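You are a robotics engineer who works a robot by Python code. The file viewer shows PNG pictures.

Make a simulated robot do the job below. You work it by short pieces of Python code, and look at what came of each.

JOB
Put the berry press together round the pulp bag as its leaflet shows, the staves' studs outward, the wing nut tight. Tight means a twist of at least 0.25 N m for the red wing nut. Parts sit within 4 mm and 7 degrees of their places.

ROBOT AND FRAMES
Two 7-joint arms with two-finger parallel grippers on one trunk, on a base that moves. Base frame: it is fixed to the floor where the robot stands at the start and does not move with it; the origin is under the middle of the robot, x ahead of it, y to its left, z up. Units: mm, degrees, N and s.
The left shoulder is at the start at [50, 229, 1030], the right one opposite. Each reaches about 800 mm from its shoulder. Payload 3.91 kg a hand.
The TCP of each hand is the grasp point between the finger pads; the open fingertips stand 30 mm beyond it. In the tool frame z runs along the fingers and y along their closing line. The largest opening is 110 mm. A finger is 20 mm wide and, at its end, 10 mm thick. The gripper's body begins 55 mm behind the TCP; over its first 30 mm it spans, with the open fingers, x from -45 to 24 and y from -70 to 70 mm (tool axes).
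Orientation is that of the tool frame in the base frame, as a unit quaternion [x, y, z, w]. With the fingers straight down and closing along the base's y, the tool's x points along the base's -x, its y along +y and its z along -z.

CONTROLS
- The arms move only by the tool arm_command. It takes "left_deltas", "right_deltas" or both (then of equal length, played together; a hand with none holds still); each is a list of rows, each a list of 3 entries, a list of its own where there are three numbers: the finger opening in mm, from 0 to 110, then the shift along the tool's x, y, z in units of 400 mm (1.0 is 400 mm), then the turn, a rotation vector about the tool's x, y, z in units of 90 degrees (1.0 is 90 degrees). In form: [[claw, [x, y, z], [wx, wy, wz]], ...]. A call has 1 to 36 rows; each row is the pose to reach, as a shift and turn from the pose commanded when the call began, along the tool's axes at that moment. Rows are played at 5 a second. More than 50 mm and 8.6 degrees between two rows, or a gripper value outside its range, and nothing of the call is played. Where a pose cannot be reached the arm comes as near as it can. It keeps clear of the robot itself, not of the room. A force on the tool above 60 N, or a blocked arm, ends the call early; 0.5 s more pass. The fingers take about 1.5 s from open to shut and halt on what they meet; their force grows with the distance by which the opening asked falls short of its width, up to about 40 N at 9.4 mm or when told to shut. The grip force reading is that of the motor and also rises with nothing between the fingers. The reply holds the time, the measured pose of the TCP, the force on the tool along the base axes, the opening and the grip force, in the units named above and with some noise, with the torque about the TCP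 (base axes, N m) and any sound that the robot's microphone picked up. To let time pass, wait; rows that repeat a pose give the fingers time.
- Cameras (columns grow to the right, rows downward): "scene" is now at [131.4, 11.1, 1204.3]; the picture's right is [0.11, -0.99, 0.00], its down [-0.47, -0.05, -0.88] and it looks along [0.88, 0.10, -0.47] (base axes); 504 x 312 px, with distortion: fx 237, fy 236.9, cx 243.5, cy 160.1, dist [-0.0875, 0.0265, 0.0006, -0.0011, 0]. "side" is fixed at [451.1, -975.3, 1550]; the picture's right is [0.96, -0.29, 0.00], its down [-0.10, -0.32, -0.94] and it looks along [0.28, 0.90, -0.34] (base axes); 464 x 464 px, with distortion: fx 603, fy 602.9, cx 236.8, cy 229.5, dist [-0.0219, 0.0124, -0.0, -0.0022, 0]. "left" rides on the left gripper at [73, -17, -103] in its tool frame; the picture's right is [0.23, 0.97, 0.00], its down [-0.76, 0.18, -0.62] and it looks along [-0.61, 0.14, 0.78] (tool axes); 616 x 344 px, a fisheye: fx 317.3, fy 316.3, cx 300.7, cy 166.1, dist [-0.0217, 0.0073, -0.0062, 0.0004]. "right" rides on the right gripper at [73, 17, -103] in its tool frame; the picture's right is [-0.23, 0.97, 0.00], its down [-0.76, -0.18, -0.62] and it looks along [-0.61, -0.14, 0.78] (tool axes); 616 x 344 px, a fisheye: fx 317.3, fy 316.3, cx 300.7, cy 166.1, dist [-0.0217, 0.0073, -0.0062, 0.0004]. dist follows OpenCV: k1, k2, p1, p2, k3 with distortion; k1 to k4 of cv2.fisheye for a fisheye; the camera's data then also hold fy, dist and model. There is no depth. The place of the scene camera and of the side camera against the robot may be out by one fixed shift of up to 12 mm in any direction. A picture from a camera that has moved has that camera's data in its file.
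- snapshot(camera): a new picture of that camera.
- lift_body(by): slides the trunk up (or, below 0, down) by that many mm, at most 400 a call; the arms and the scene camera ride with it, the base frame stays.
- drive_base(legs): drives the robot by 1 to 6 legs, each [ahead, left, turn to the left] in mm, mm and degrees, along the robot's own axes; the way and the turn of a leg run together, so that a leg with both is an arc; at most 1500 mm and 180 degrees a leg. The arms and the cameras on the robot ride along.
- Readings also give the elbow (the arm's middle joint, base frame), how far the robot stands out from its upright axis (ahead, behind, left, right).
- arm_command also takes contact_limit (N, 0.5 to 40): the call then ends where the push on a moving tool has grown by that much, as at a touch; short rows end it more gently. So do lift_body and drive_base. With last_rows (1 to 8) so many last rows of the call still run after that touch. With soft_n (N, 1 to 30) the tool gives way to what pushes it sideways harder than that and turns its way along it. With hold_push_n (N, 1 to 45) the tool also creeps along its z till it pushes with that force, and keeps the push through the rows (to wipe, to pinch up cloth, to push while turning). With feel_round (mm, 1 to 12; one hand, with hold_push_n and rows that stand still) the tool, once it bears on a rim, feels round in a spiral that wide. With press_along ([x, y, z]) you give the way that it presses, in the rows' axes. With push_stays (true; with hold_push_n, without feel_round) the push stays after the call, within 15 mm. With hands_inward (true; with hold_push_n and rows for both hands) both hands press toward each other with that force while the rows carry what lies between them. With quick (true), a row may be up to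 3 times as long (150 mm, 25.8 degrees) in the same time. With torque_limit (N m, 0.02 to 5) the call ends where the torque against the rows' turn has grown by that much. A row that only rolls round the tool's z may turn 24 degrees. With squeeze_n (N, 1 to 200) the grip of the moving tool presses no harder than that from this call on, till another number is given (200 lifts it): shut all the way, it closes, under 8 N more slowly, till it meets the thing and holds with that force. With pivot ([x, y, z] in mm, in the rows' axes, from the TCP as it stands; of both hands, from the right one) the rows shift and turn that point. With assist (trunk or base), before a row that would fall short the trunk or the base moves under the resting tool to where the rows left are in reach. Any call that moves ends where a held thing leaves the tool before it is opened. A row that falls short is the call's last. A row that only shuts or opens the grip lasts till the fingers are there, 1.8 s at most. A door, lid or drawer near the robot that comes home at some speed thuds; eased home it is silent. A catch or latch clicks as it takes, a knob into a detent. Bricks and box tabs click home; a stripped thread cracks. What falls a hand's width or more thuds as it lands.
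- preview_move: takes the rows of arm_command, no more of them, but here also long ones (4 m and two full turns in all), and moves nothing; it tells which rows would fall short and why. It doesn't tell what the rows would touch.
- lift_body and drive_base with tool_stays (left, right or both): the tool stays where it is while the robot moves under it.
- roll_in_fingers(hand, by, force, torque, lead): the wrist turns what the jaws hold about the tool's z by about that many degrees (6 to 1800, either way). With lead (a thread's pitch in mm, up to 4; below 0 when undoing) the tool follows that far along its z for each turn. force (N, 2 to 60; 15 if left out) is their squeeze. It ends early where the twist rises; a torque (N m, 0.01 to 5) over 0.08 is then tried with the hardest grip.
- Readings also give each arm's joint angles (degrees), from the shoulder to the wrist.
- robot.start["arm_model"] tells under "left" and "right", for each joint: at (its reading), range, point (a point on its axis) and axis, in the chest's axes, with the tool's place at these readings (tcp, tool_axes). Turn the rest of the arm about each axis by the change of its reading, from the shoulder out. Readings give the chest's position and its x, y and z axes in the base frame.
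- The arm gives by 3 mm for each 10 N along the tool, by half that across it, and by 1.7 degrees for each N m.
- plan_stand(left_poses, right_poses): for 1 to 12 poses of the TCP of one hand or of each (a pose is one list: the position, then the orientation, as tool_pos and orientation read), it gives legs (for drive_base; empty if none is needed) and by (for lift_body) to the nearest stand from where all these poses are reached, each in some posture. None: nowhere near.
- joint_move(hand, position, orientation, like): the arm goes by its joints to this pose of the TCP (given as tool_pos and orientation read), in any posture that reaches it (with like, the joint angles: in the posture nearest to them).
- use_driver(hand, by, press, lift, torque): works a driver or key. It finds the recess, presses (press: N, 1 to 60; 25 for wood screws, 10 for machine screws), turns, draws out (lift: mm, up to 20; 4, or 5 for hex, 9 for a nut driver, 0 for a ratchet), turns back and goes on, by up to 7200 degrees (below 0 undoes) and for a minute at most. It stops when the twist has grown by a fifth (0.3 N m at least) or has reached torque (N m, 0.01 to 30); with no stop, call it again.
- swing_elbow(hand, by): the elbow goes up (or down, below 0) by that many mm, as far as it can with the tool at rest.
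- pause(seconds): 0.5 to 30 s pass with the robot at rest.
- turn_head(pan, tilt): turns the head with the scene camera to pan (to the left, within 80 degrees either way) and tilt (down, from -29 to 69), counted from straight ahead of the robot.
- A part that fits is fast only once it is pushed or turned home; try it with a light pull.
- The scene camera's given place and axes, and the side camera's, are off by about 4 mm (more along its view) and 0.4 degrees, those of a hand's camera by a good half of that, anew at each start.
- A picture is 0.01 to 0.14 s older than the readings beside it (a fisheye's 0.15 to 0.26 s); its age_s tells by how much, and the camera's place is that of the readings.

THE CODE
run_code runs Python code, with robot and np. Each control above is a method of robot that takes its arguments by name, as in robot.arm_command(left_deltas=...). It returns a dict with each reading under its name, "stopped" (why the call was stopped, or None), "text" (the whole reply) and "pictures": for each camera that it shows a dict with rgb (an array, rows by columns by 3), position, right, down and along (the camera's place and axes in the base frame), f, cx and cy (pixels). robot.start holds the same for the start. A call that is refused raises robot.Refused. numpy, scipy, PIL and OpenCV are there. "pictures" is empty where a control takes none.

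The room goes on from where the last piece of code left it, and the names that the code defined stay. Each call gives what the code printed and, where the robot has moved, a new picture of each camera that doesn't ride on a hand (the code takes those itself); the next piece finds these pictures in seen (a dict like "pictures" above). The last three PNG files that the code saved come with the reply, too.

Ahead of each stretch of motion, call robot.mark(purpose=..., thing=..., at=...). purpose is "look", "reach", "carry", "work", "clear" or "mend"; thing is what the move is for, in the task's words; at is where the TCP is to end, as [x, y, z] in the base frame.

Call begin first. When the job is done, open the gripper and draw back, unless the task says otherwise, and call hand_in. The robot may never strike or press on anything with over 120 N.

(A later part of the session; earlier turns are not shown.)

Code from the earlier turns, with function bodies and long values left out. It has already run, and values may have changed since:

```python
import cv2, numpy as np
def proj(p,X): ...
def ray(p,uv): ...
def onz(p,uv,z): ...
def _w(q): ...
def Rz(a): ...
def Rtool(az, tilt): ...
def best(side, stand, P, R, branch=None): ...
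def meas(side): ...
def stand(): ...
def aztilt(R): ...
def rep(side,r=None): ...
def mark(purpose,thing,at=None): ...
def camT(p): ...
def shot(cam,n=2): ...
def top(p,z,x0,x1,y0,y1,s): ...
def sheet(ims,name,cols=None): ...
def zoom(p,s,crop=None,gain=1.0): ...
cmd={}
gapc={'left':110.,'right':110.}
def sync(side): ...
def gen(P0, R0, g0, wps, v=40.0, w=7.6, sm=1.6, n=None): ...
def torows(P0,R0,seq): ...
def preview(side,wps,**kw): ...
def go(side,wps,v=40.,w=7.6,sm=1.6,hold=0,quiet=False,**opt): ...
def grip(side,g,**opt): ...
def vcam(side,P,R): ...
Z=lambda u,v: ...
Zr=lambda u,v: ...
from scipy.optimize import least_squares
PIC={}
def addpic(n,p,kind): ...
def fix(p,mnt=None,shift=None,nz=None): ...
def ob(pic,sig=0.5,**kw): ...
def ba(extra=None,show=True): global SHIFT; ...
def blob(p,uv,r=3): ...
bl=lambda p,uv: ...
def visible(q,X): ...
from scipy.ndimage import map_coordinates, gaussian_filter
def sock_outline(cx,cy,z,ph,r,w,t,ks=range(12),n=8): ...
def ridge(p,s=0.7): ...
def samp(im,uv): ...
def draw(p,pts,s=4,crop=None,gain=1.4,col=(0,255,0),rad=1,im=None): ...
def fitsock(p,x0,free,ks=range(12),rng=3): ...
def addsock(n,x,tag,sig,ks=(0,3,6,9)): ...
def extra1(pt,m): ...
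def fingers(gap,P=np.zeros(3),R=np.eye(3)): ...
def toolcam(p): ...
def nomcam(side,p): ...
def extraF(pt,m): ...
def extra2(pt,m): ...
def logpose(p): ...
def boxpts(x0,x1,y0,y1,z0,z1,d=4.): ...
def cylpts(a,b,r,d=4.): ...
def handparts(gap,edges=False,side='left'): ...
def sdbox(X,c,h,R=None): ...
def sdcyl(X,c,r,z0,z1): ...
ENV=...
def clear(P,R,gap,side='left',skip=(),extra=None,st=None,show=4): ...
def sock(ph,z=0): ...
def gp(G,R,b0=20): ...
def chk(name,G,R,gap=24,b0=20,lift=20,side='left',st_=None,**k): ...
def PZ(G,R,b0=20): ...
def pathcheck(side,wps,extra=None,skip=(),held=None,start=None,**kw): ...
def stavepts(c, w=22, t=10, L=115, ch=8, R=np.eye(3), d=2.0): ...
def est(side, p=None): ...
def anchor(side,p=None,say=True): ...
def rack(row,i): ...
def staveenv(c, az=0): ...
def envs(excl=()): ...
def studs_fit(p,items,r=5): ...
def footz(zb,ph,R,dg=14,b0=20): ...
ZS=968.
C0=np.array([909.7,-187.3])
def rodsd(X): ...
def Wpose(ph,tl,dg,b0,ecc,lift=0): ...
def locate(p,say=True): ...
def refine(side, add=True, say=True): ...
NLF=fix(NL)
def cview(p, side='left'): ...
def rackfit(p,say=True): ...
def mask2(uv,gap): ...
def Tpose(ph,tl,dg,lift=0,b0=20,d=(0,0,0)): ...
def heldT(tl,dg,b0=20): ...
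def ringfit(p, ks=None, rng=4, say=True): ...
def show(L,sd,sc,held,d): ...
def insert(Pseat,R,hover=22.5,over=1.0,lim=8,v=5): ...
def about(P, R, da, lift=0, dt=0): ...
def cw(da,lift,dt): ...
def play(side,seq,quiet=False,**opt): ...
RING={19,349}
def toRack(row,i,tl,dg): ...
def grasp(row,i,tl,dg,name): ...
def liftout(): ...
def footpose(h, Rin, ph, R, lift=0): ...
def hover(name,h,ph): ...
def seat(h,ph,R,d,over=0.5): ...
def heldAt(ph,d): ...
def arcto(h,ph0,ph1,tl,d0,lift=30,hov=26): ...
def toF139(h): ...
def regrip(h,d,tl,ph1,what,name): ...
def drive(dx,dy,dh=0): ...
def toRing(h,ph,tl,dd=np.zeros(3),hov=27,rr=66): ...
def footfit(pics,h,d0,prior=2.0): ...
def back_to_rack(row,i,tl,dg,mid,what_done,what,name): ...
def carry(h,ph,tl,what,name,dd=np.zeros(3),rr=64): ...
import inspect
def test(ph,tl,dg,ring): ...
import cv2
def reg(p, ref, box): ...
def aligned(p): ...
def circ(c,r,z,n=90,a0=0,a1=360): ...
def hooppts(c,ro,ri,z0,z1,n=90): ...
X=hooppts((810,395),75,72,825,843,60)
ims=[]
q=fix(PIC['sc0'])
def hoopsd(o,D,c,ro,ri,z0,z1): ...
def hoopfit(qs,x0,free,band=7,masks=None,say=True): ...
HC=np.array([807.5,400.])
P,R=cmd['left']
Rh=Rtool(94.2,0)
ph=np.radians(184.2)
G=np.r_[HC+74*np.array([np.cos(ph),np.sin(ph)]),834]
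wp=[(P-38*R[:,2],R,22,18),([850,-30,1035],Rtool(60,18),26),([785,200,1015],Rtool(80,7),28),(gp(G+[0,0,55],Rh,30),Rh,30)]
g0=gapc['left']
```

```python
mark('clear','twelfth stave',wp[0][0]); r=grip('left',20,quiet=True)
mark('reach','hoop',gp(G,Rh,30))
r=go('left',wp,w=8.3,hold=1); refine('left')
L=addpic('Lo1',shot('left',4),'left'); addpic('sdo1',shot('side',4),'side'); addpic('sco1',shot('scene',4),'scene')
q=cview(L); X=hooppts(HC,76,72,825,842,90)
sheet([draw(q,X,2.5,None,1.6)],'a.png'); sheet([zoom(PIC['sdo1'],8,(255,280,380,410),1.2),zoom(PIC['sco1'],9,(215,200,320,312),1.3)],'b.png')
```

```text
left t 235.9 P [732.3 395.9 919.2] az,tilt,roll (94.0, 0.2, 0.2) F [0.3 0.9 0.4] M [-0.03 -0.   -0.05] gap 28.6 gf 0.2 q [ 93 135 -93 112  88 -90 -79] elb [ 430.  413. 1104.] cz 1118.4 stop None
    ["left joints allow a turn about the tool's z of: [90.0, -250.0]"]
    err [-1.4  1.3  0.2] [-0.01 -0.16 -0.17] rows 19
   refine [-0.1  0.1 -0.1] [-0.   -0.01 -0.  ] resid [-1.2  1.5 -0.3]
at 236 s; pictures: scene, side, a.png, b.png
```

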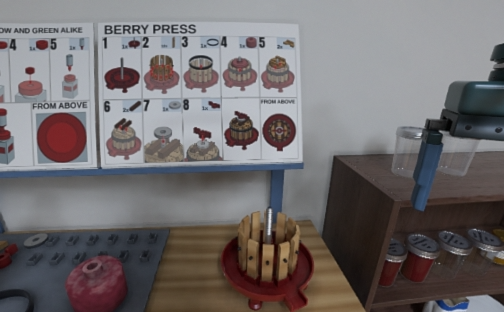

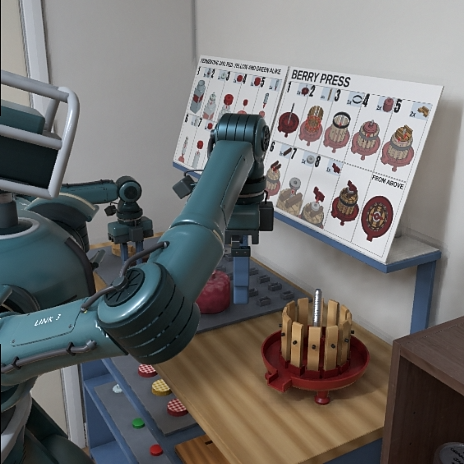

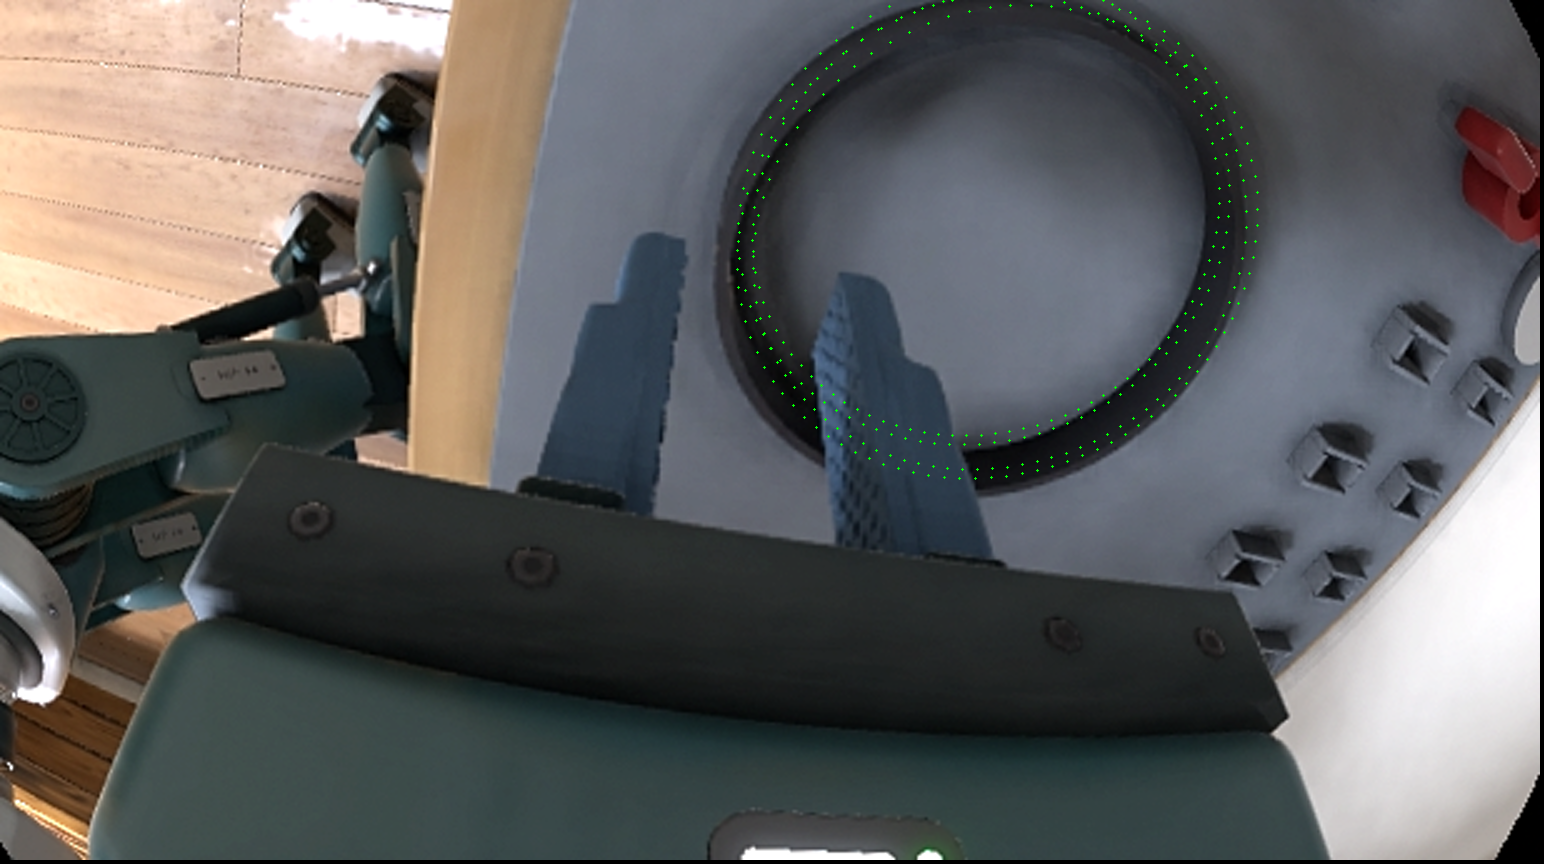

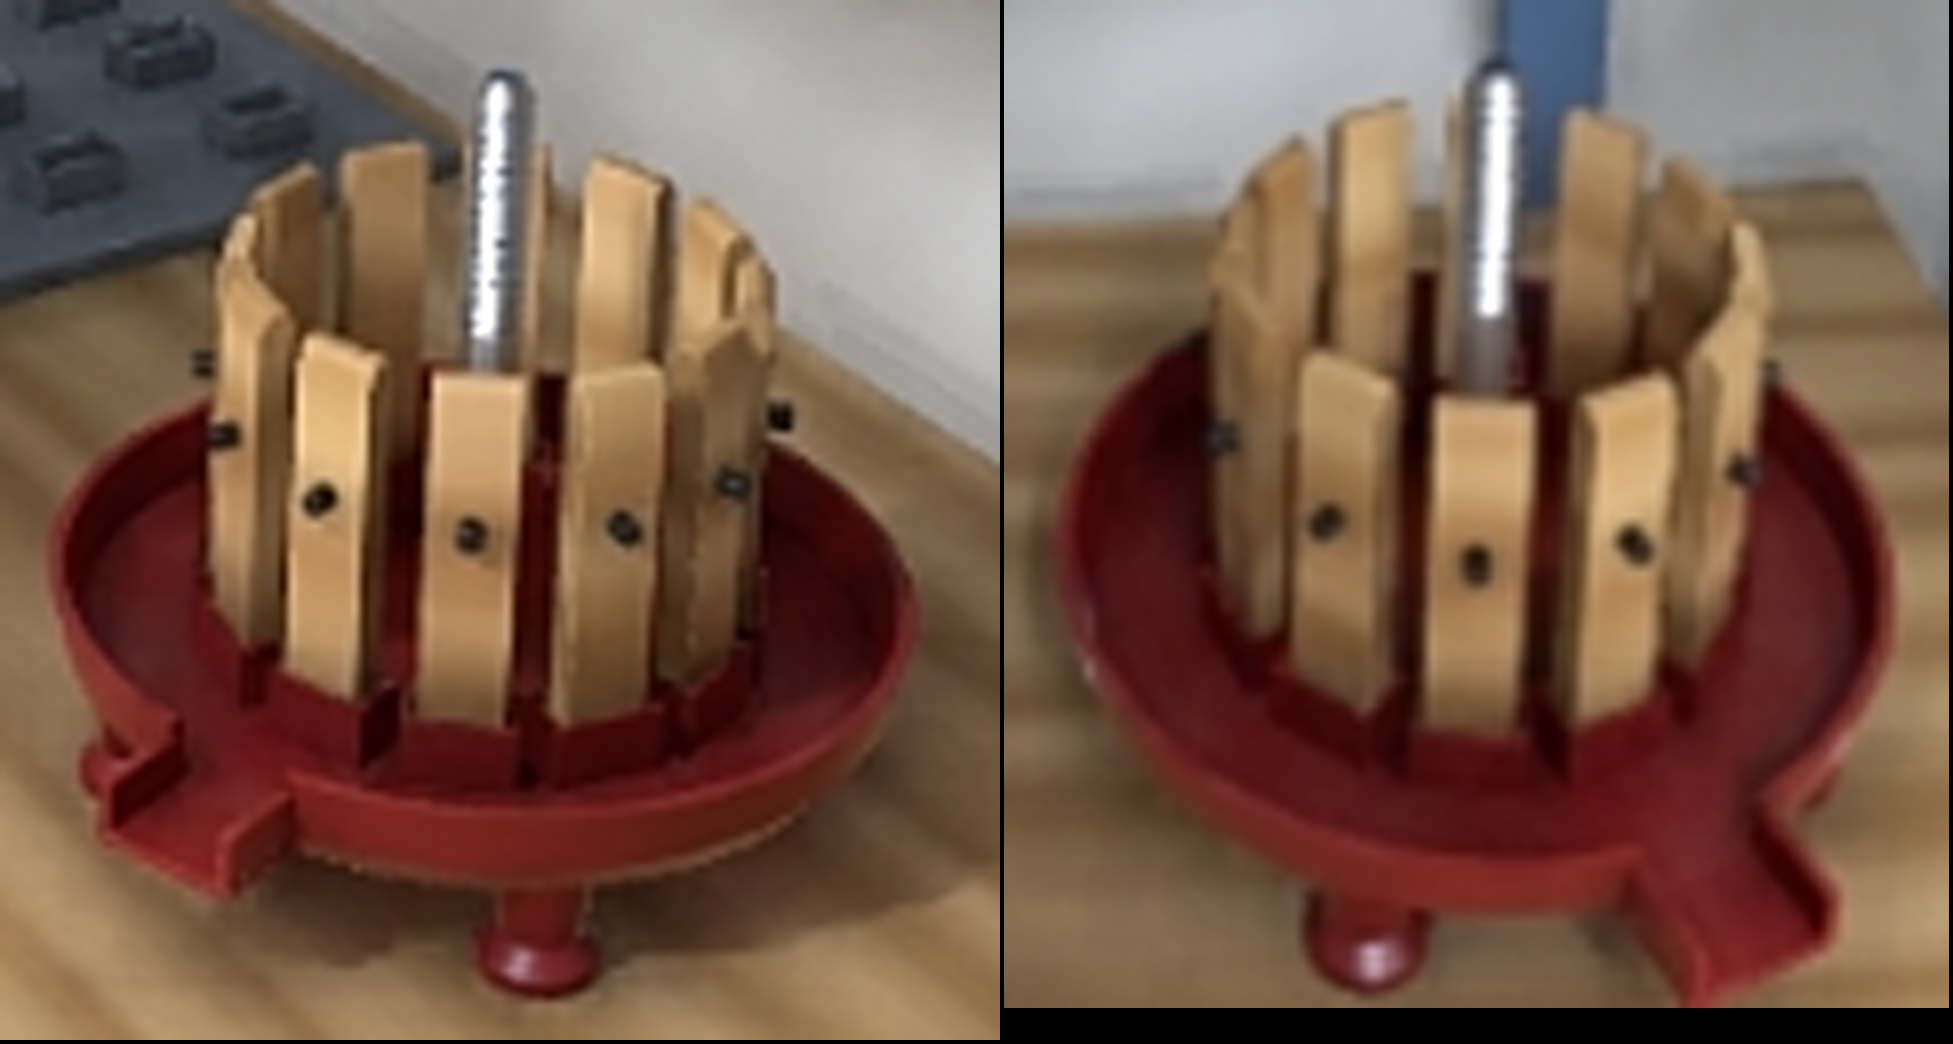

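```python
q=cview(PIC['Lo1'])
def handmask(gap,grow=3):
    # pixels of the left picture that the hand covers (True = free)
    m=np.zeros((344,616),np.uint8)
    cv2.fillPoly(m,[np.array([[0,344],[70,235],[104,174],[495,233],[520,290],[540,344]])],1)
    for s in (-1,1):
        pts=np.array([[x,s*(gap/2+y),z] for x in (-11,11) for y,z in ((0,31),(10,31),(16,10),(24,-55),(0,-55))],float)
        cv2.fillConvexPoly(m,cv2.convexHull(proj(NLF,pts).astype(np.int32)),1)
    return cv2.dilate(m,np.ones((2*grow+1,2*grow+1),np.uint8))==0
def hoopedges(q,x0,free,mask,k=1.0,say=True):
    g=np.log(gaussian_filter(q['rgb'].astype(float).mean(2),0.7)+8); o=q['position']; x=np.array(x0,float)
    for it,w in enumerate((7,4,2.5)):
        E=[]
        for a in np.radians(np.arange(0,360,3)):
            e=np.array([np.cos(a),np.sin(a)]); out=(x[:2]+x[2]*e-o[:2])@e>0
            for r,z,sg in ((x[2],x[4]+x[5]*out,1),(x[2]-x[3],x[4]+x[5]*(not out),-1)):
                ss=np.arange(-w,w,0.2); pts=np.c_[x[:2]+np.outer(r+ss,e),np.full(len(ss),z)]; uv=proj(q,pts)
                if uv.min()<2 or uv[:,0].max()>g.shape[1]-3 or uv[:,1].max()>g.shape[0]-3: continue
                if mask is not None and not mask[uv[:,1].astype(int),uv[:,0].astype(int)].all(): continue
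                gr=sg*np.gradient(samp(g,uv)); j=gr.argmax()
                if 0<j<len(ss)-1: E.append((*uv[j],sg))
        E=np.array(E); D=ray(q,E[:,:2])
        def f(y):
            x_=x.copy(); x_[free]=y; return hoopsd(o,D,x_[:2],x_[2],x_[2]-x_[3],x_[4],x_[4]+x_[5])
        r=least_squares(f,x[free],loss='soft_l1',f_scale=0.4); x[free]=r.x
    if say: print('hoop',x.round(1),'med',np.median(abs(r.fun)).round(2),len(E))
    return x,E
M=handmask(29)
x,E=hoopedges(q,[801,394,77,4.5,825,18],[0,1,2,3,5],M)
im=draw(q,hooppts(x[:2],x[2],x[2]-x[3],x[4],x[4]+x[5],120),5,(270,0,520,210),2.2)
for u,v,s in E: cv2.circle(im,(int((u+.5-270)*5),int((v+.5)*5)),2,(255,0,0),-1)
sheet([im],'a.png')
x2,_=hoopedges(fix(PIC['Lo1']),x,[0,1,2,3,5],M)
```

```text
hoop [806.5 392.8  78.8   7.4 825.   15.1] med 0.55 173
hoop [806.3 393.2  79.5   8.6 825.   14. ] med 0.55 172
at 236 s; pictures: a.png
```

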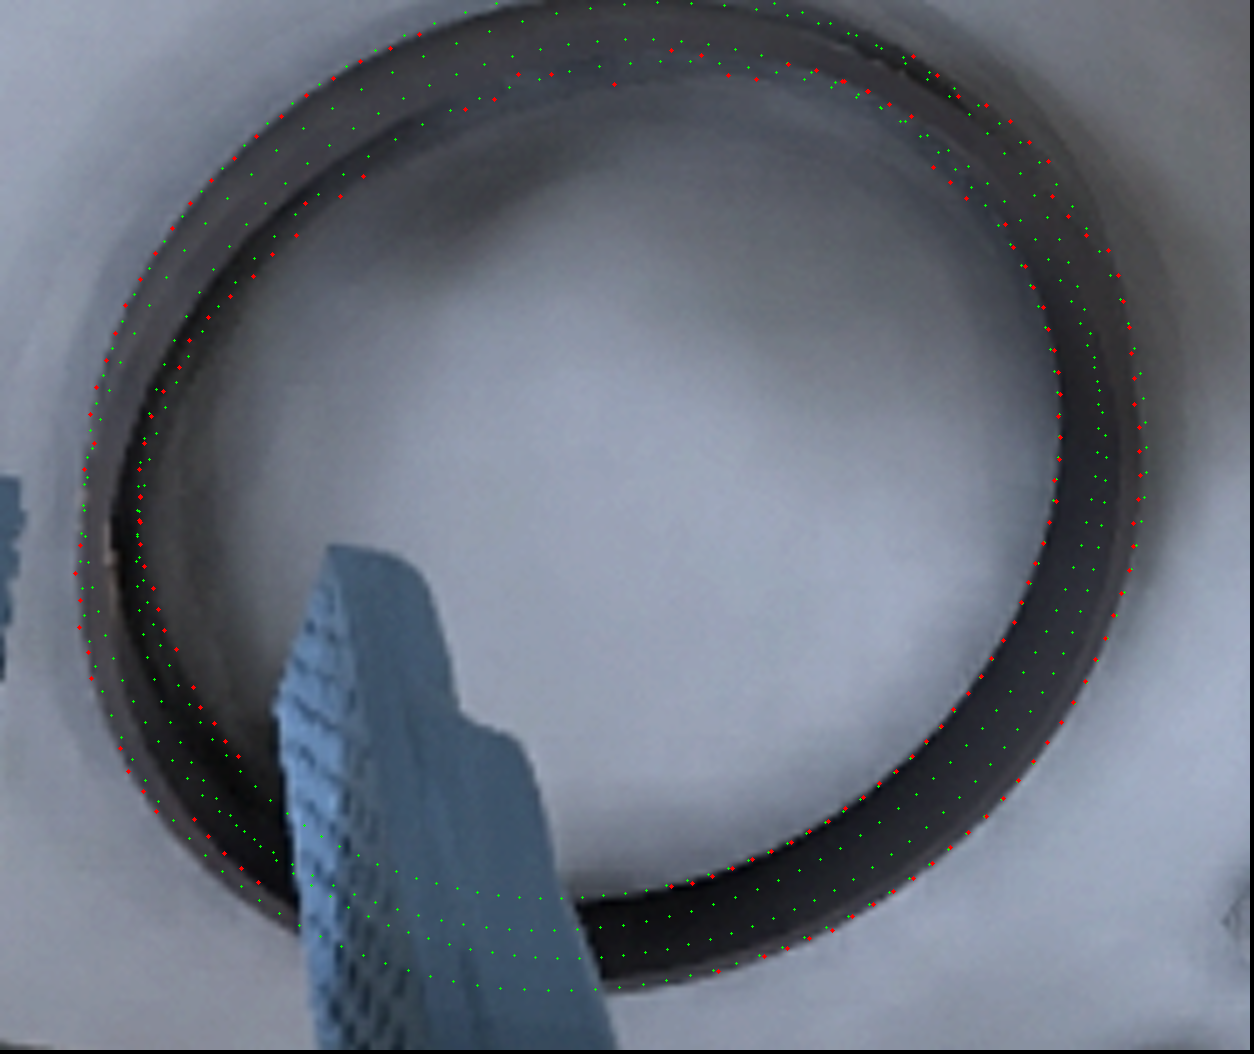

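```python
def uz(pts,s,x0,y0): return (np.array(pts,float)+0.5)/s-0.5+[x0,y0]
TO=uz([(80,570),(94,400),(170,232),(310,95),(1138,460),(1115,612),(1035,760),(900,887),(720,970),(620,992),(295,932),(135,780)],5,270,0)
TI=uz([(113,560),(137,420),(240,245),(400,125),(1117,460),(1098,600),(610,979),(295,912)],5,270,0)
BI=uz([(1060,430),(1045,540),(990,662),(865,797),(700,880),(582,903)],5,270,0)
def f(x,z0=825):
    rr=lambda uv,z:np.linalg.norm(onz(q,uv,z)[:,:2]-x[:2],axis=1)
    return np.r_[rr(TO,z0+x[4])-x[2],rr(TI,z0+x[4])-x[3],rr(BI,z0)-x[3]]
for z0 in (822,825,828):
    r=least_squares(f,[803,393,77,73,18],args=(z0,)); print(z0,r.x.round(1),r.fun.round(1))
x=least_squares(f,[803,393,77,73,18]).x
p2=dict(q); p2['rgb']=(np.clip(q['rgb']/90.,0,1)**0.8*255).astype(np.uint8)
sheet([draw(p2,hooppts(x[:2],x[2],x[3],825,825+x[4],60),5,(270,0,520,210),1.0)],'a.png')
```

```text
822 [805.9 391.6  79.4  74.4  18. ] [-1.4  0.3  2.   2.4 -1.  -0.2 -0.1 -0.2 -0.7 -0.2 -0.4 -0.5 -0.8 -0.7 -0.7 -1.5  0.2  0.6  1.4  1.3 -0.1  0.  -0.   0.1 -0.   0.1]
825 [804.5 392.7  78.2  73.3  17.7] [-1.4  0.3  1.9  2.4 -1.  -0.2 -0.1 -0.2 -0.6 -0.2 -0.4 -0.5 -0.8 -0.7 -0.7 -1.4  0.2  0.6  1.4  1.3 -0.1  0.  -0.   0.1 -0.   0.1]
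828 [803.1 393.9  77.1  72.2  17.5] [-1.3  0.3  1.9  2.4 -0.9 -0.2 -0.1 -0.2 -0.6 -0.2 -0.4 -0.5 -0.7 -0.6 -0.7 -1.4  0.2  0.6  1.3  1.3 -0.1  0.  -0.   0.1 -0.   0.1]
at 236 s; pictures: a.png
```

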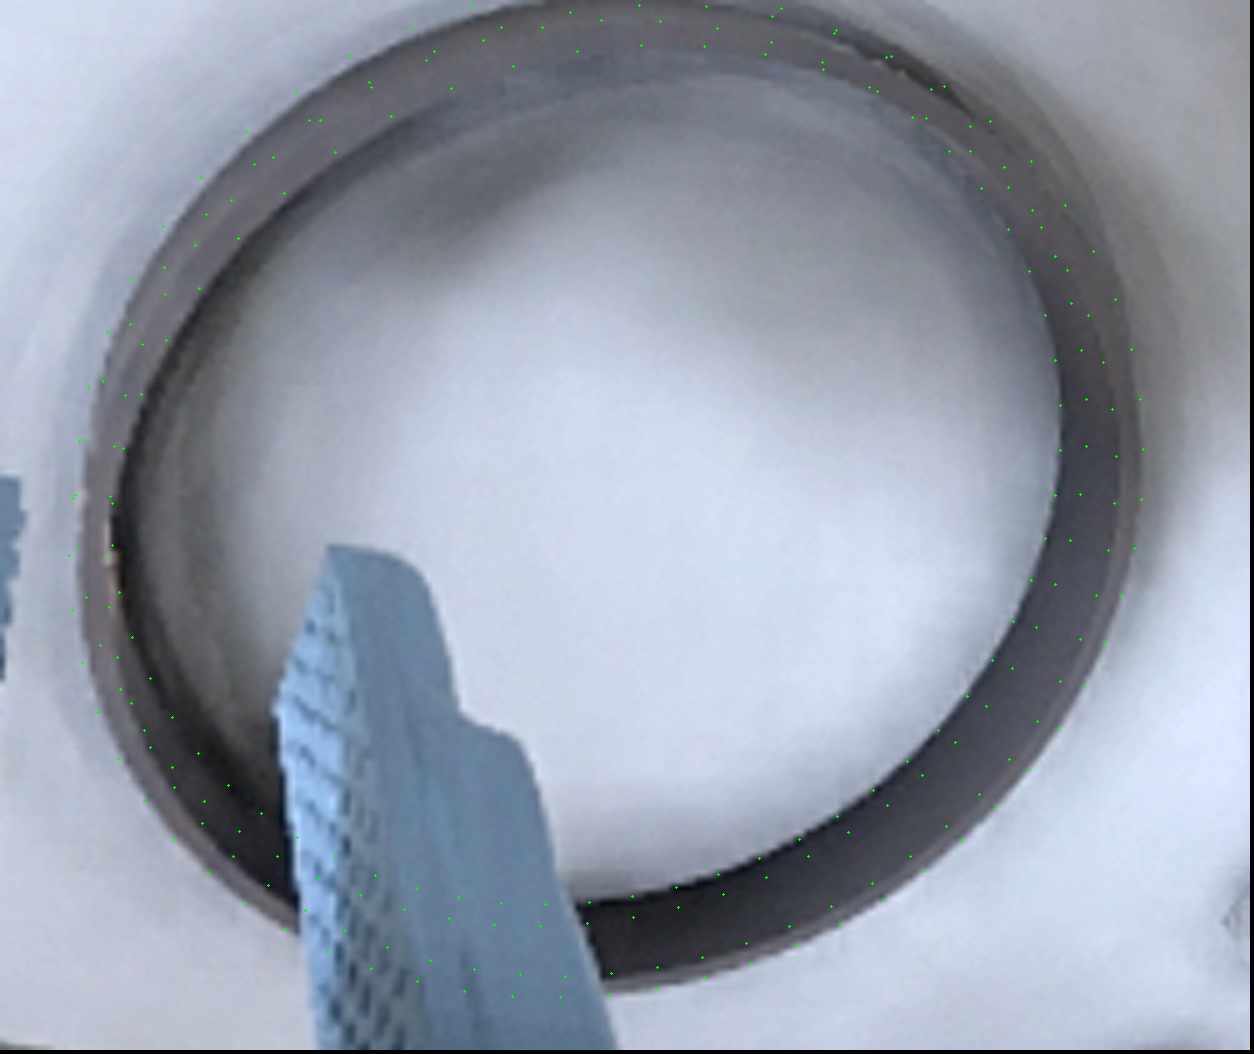

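```python
TO=uz([(80,570),(1138,460),(1115,612),(1035,760),(900,887),(720,970),(620,992),(295,932),(135,780)],5,270,0)
BO=uz([(170,232),(310,95),(420,33)],5,270,0)
def f(x,z0=825):
    rr=lambda uv,z:np.linalg.norm(onz(q,uv,z)[:,:2]-x[:2],axis=1)
    return np.r_[rr(TO,z0+x[4])-x[2],rr(BO,z0)-x[2],rr(TI,z0+x[4])-x[3],rr(BI,z0)-x[3]]
for z0 in (822,825,828):
    r=least_squares(f,[803,393,77,73,18],args=(z0,)); print(z0,r.x.round(1),r.fun.round(1))
print(q['position'])
```

```text
822 [806.1 391.3  78.1  74.2  19. ] [-0.1 -0.2  0.2  0.1 -0.2 -0.7 -0.3  0.   0.4  0.3  0.1  0.4 -0.5 -0.2 -0.  -0.7 -0.1  0.1  0.3  0.7  0.2  0.2  0.   0.1 -0.2 -0.1]
825 [804.7 392.4  77.   73.1  18.7] [-0.1 -0.2  0.2  0.1 -0.2 -0.7 -0.3  0.   0.3  0.3  0.1  0.3 -0.5 -0.2 -0.  -0.7 -0.1  0.1  0.3  0.7  0.2  0.2  0.   0.1 -0.2 -0.1]
828 [803.3 393.6  75.8  72.   18.4] [-0.1 -0.2  0.2  0.1 -0.2 -0.7 -0.3  0.   0.3  0.3  0.1  0.3 -0.5 -0.2 -0.  -0.6 -0.1  0.1  0.3  0.7  0.2  0.2  0.   0.1 -0.1 -0.1]
[ 709.96  468.65 1024.38]
at 236 s; pictures: none, as the robot has not moved
```

```python
HC=np.array([804.2,392.8]); ph=np.radians(184.2); G=np.r_[HC+74.5*np.array([np.cos(ph),np.sin(ph)]),835.5]
mark('reach','hoop',gp(G,Rh,30))
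r=go('left',[(gp(G+[0,0,22],Rh,30),Rh,24,22),(gp(G,Rh,30),Rh,20,10)],hold=1); refine('left')
r=grip('left',0)
L=addpic('Lo2',shot('left',4),'left'); q=cview(L)
p2=dict(q); p2['rgb']=(np.clip(q['rgb']/120.,0,1)**0.8*255).astype(np.uint8)
sheet([draw(p2,hooppts(HC,76.5,72.5,826,844.5,120),4,(200,0,580,210),1.0)],'a.png')
```

```text
left t 237.8 P [729.6 386.3 864.6] az,tilt,roll (94.0, 0.3, 0.3) F [-0.1 -0.3  0.3] M [-0.01  0.    0.02] gap 20.8 gf 0.0 q [  94  135 -102  113   84  -82  -77] elb [ 433.  412. 1096.] cz 1114.0 stop None
    ["left joints allow a turn about the tool's z of: [90.0, -250.0]"]
    err [-0.3 -1.1 -0.9] [ 0.06 -0.25 -0.17] rows 7
   refine [ 0.  -0.  -0.1] [-0.   -0.01 -0.  ] resid [-0.  -0.3 -0.2]
left t 238.6 P [729.5 386.2 864.6] az,tilt,roll (94.0, 0.1, 0.1) F [-1.1 -0.3  0.9] M [-0.02  0.06 -0.01] gap 3.4 gf 40.1 q [  94  135 -102  113   84  -82  -77] elb [ 433.  412. 1096.] cz 1114.0 stop None
    ["left joints allow a turn about the tool's z of: [90.0, -250.0]"]
at 239 s; pictures: scene, side, a.png
```

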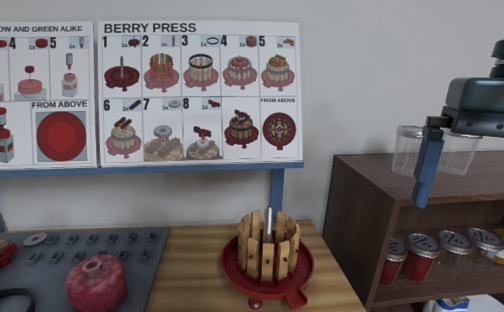

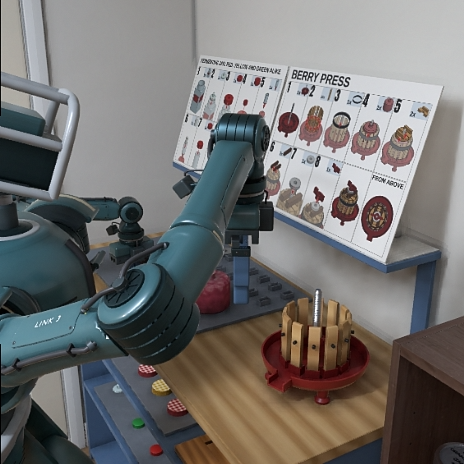

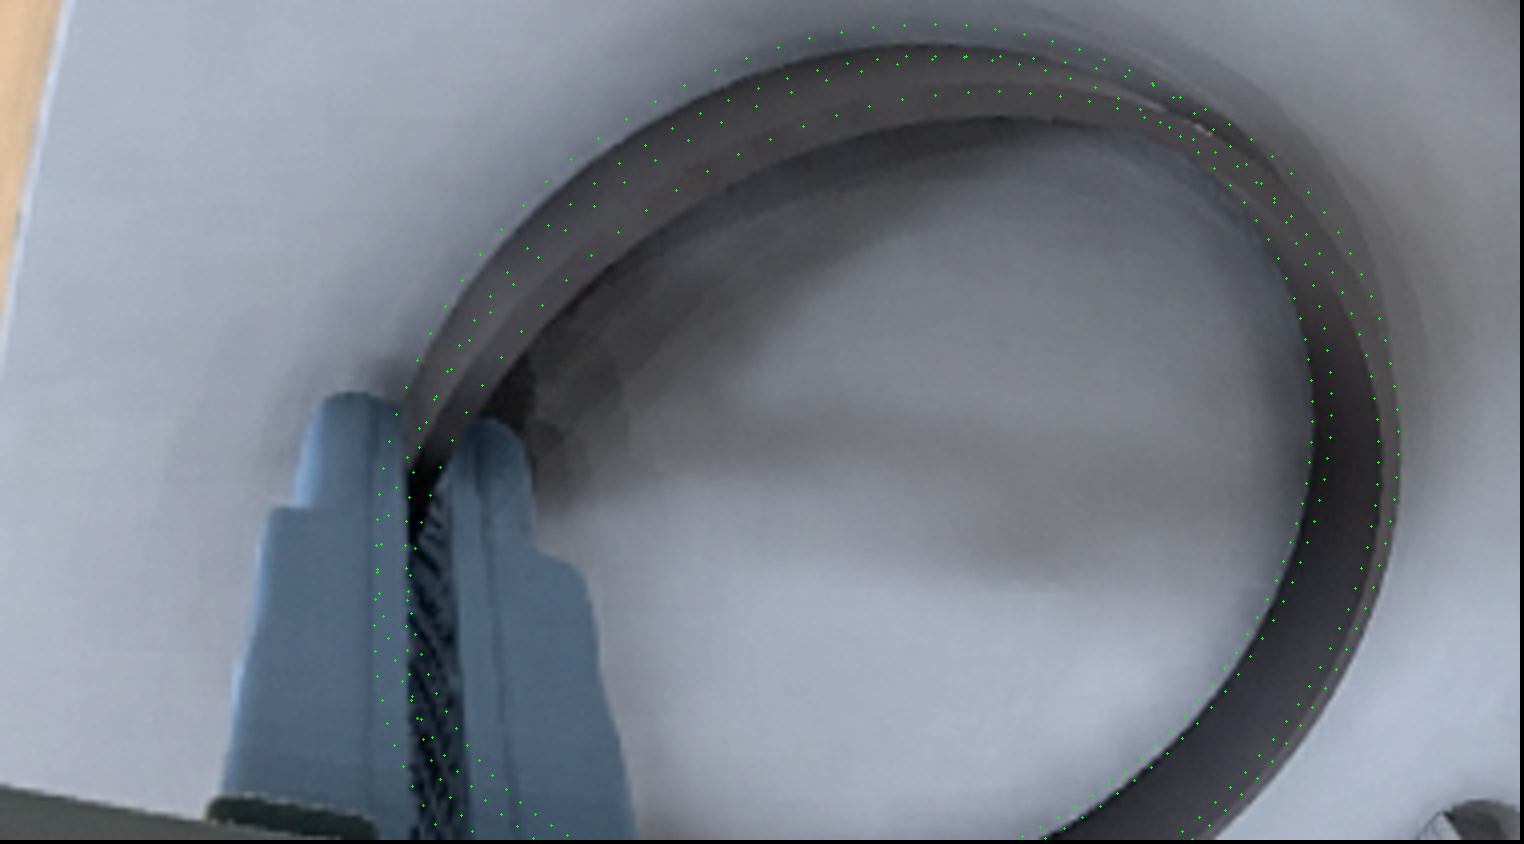

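```python
P,R=cmd['left']; hoopG=(P.copy(),R.copy())
Pp=gp(np.r_[C0[:2]+74.5*np.array([np.cos(ph),np.sin(ph)]),969.5],Rh,30)
mark('carry','hoop',Pp)
r=go('left',[(P+[0,0,15],R,None,10),(P+[5,-12,90],R,None,25)],hold=2); refine('left')
L=addpic('Lo3',shot('left',4),'left'); q=cview(L)
p2=dict(q); p2['rgb']=(np.clip(q['rgb']/120.,0,1)**0.8*255).astype(np.uint8)
sheet([draw(p2,hooppts(HC+[5,-12],76.5,72.5,826+90,844.5+90,120),4,(200,0,580,260),1.0)],'a.png')
```

```text
left t 240.7 P [734.4 376.2 955.8] az,tilt,roll (93.9, 0.1, -0.1) F [ 0.4 -0.3 -1.6] M [-0.02  0.14 -0.01] gap 3.0 gf 39.7 q [ 94 134 -87 115  90 -96 -75] elb [ 439.  414. 1113.] cz 1124.9 stop None
    ["left joints allow a turn about the tool's z of: [90.0, -240.0]"]
    err [-0.5  0.9  0.4] [-0.07  0.1  -0.26] rows 9
   refine [-0.   0.   0.1] [ 0.    0.01 -0.  ] resid [-0.7  0.4  0.8]
at 241 s; pictures: scene, side, a.png
```

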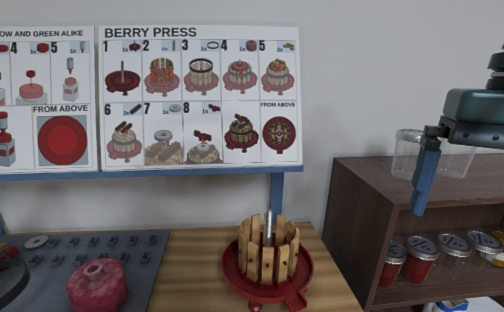

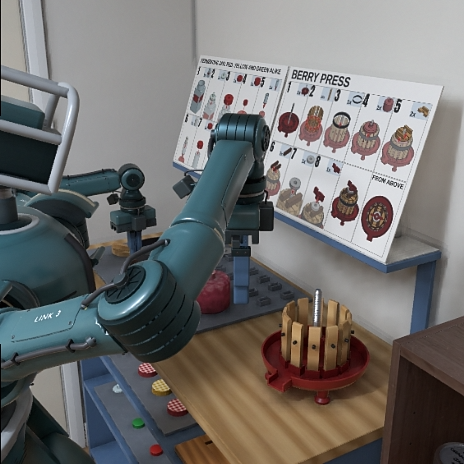

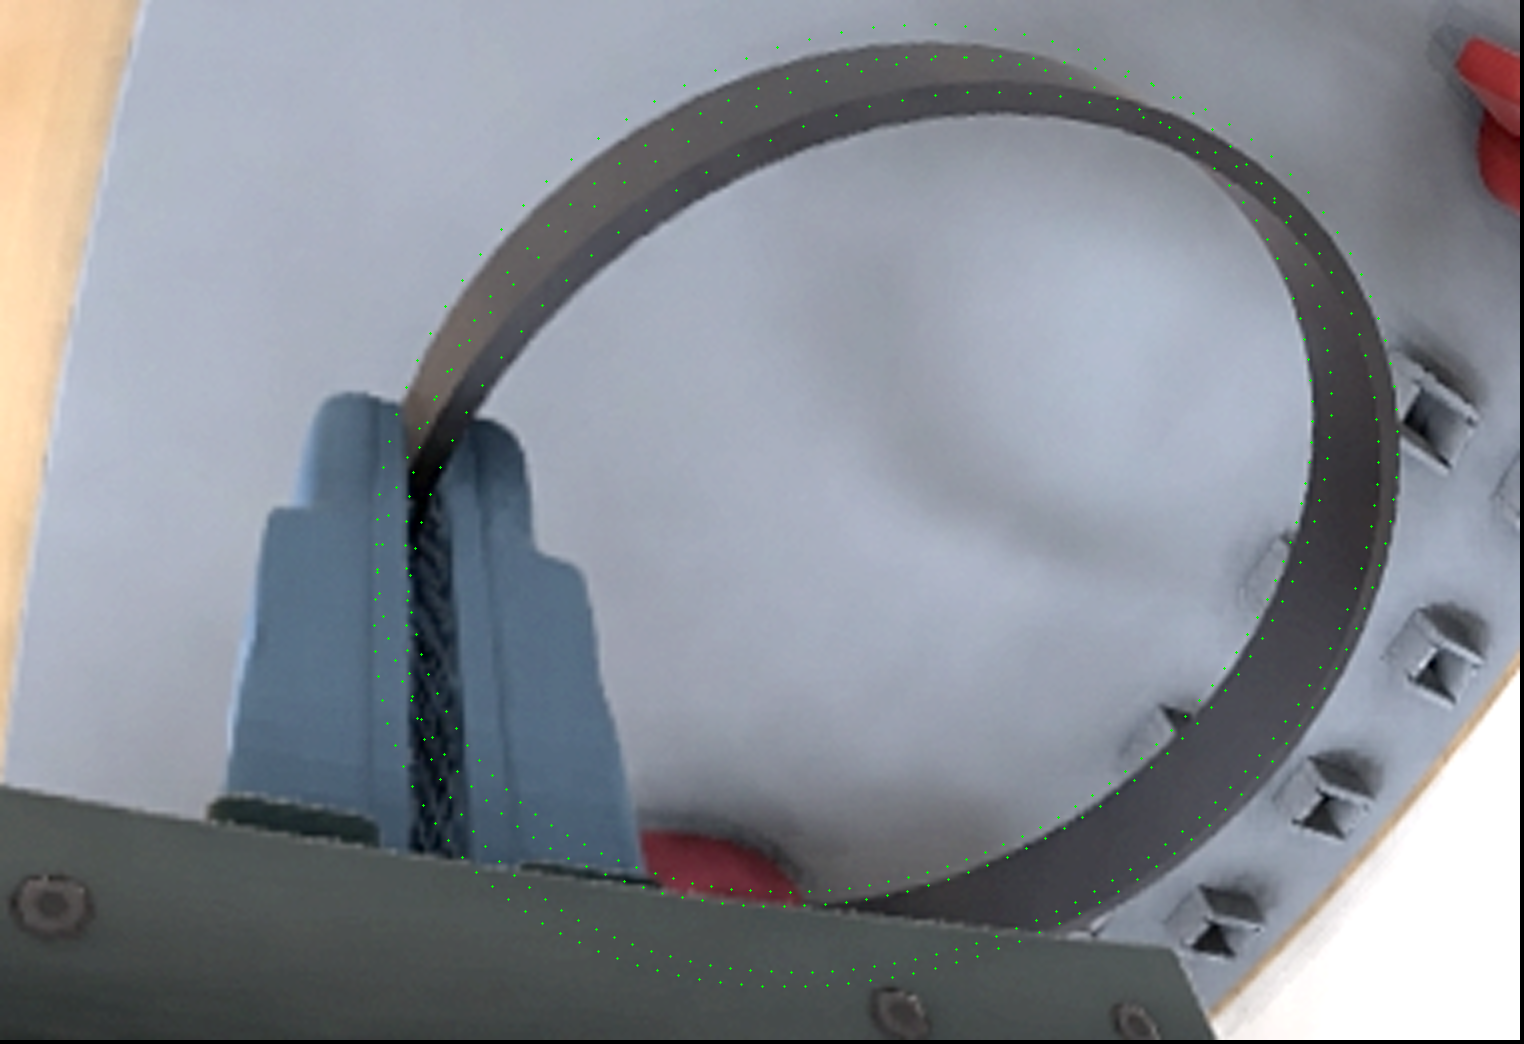

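```python
P,R=cmd['left']; q=cview(PIC['Lo3']); M=handmask(3.4); M[190:,340:410]=False
for z0 in (913,915,917,919):
    x,E=hoopedges(q,[HC[0]+5,HC[1]-15,76.5,4,z0,18.5],[0,1,2,3,5],M)
    print('    in tool',((np.r_[x[:2],x[4]]-P)@R).round(1),'wall centre y',(((np.r_[x[:2],x[4]]-P)@R)[1]-x[2]+x[3]/2).round(1))
```

```text
hoop [812.4 376.8  78.5   3.8 913.   19.8] med 0.13 138
    in tool [-4.2 77.3 42.5] wall centre y 0.7
hoop [811.  377.8  77.4   3.7 915.   19.6] med 0.11 139
    in tool [-3.1 76.  40.5] wall centre y 0.5
hoop [809.6 378.8  76.4   3.7 917.   19.3] med 0.12 139
    in tool [-2.  74.8 38.5] wall centre y 0.2
hoop [808.3 379.8  75.3   3.6 919.   19.1] med 0.12 139
    in tool [-1.  73.5 36.5] wall centre y -0.0
at 241 s; pictures: none, as the robot has not moved
```

```python
hc=np.array([-1.7,74.4,38.0])   # hoop's bottom centre in the tool frame
hh=np.concatenate([np.c_[hc[0]+r_*np.cos(a),hc[1]+r_*np.sin(a),np.full(72,z_)] for a in [np.radians(np.arange(0,360,5))] for r_ in (72.3,76) for z_ in (38,19)])
def hoopat(c,z): return np.r_[c[0],c[1],z]-Rh@hc
wp=[(hoopat((835,210),1000),Rh,None),(hoopat((880,10),1032),Rh,None),(hoopat((905,-140),1031),Rh,None,40),(hoopat((C0[0],C0[1]+4),1008),Rh,None,25),(hoopat(C0,975),Rh,None,12)]
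seq=pathcheck('left',wp,extra=envs(),held=hh,w=8.3); pv=preview('left',wp,w=8.3)
assert 'every row' in pv['text']
print(min(ENV['rod'](hh@R_.T+P_).min() for P_,R_,g_ in seq))
```

```text
21 rows; clear [(7.3, ('held', 's109'), 20), (7.3, ('held', 's139'), 20), (7.3, ('held', 's169'), 20), (7.3, ('held', 's19'), 20), (7.3, ('held', 's199'), 20)] marg 14 31
21 rows: every row is in reach
15.717286373408202
at 241 s; pictures: scene, side
```

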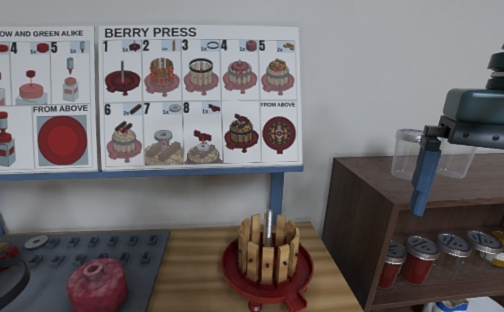

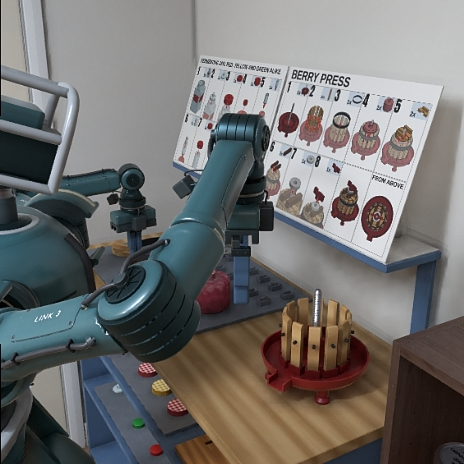

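```python
mark('carry','hoop',hoopat(C0,961.5))
r=go('left',wp,w=8.3,v=40,hold=1); refine('left')
L=addpic('Lo4',shot('left',4),'left'); addpic('sdo4',shot('side',4),'side'); addpic('sco4',shot('scene',4),'scene')
d=ringfit(L)
P,R=cmd['left']; X=hh@R.T+P
q=cview(L); q['position']=q['position']+d
RP=np.concatenate([cylpts([*C0,1016.8],[*C0,1016.9],4.7,1.5),cylpts([*C0,1009],[*C0,1009.1],8,2)]+[stavepts(sock(a+.2,ZS),22,9.6,92,R=Rz(a+90.2),d=4) for a in RING])
cr=(200,0,580,260); im=draw(q,X+d,4,cr,1.6); im=draw(q,RP,4,cr,col=(255,0,255),im=im); sheet([im],'a.png')
sheet([draw(fix(PIC['sdo4']),X,9,(265,275,370,380),1.4),draw(fix(PIC['sco4']),X,10,(225,195,315,290),1.5)],'b.png')
```

```text
left t 245.2 P [ 834.4 -191.7 1012. ] az,tilt,roll (93.9, 0.1, -0.1) F [ 0.6 -0.5 -1.7] M [0.01 0.15 0.01] gap 3.1 gf 40.0 q [ 96  32 -85  89  95 -98   1] elb [ 800.  101. 1154.] cz 1126.3 stop None
    ["left joints allow a turn about the tool's z of: [170.0, -170.0]"]
    err [-1.  -0.7 -1. ] [-0.07  0.09 -0.27] rows 22
   refine [-0.1 -0.1 -0. ] [ 0.    0.   -0.01] resid [-0.3 -1.4 -0.6]
   ringfit true-cmd [ 2.1  2.7 -3.9] score 0.015 n 212 reading-cmd [-0.3 -1.4 -0.6]
at 245 s; pictures: scene, side, a.png, b.png
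```

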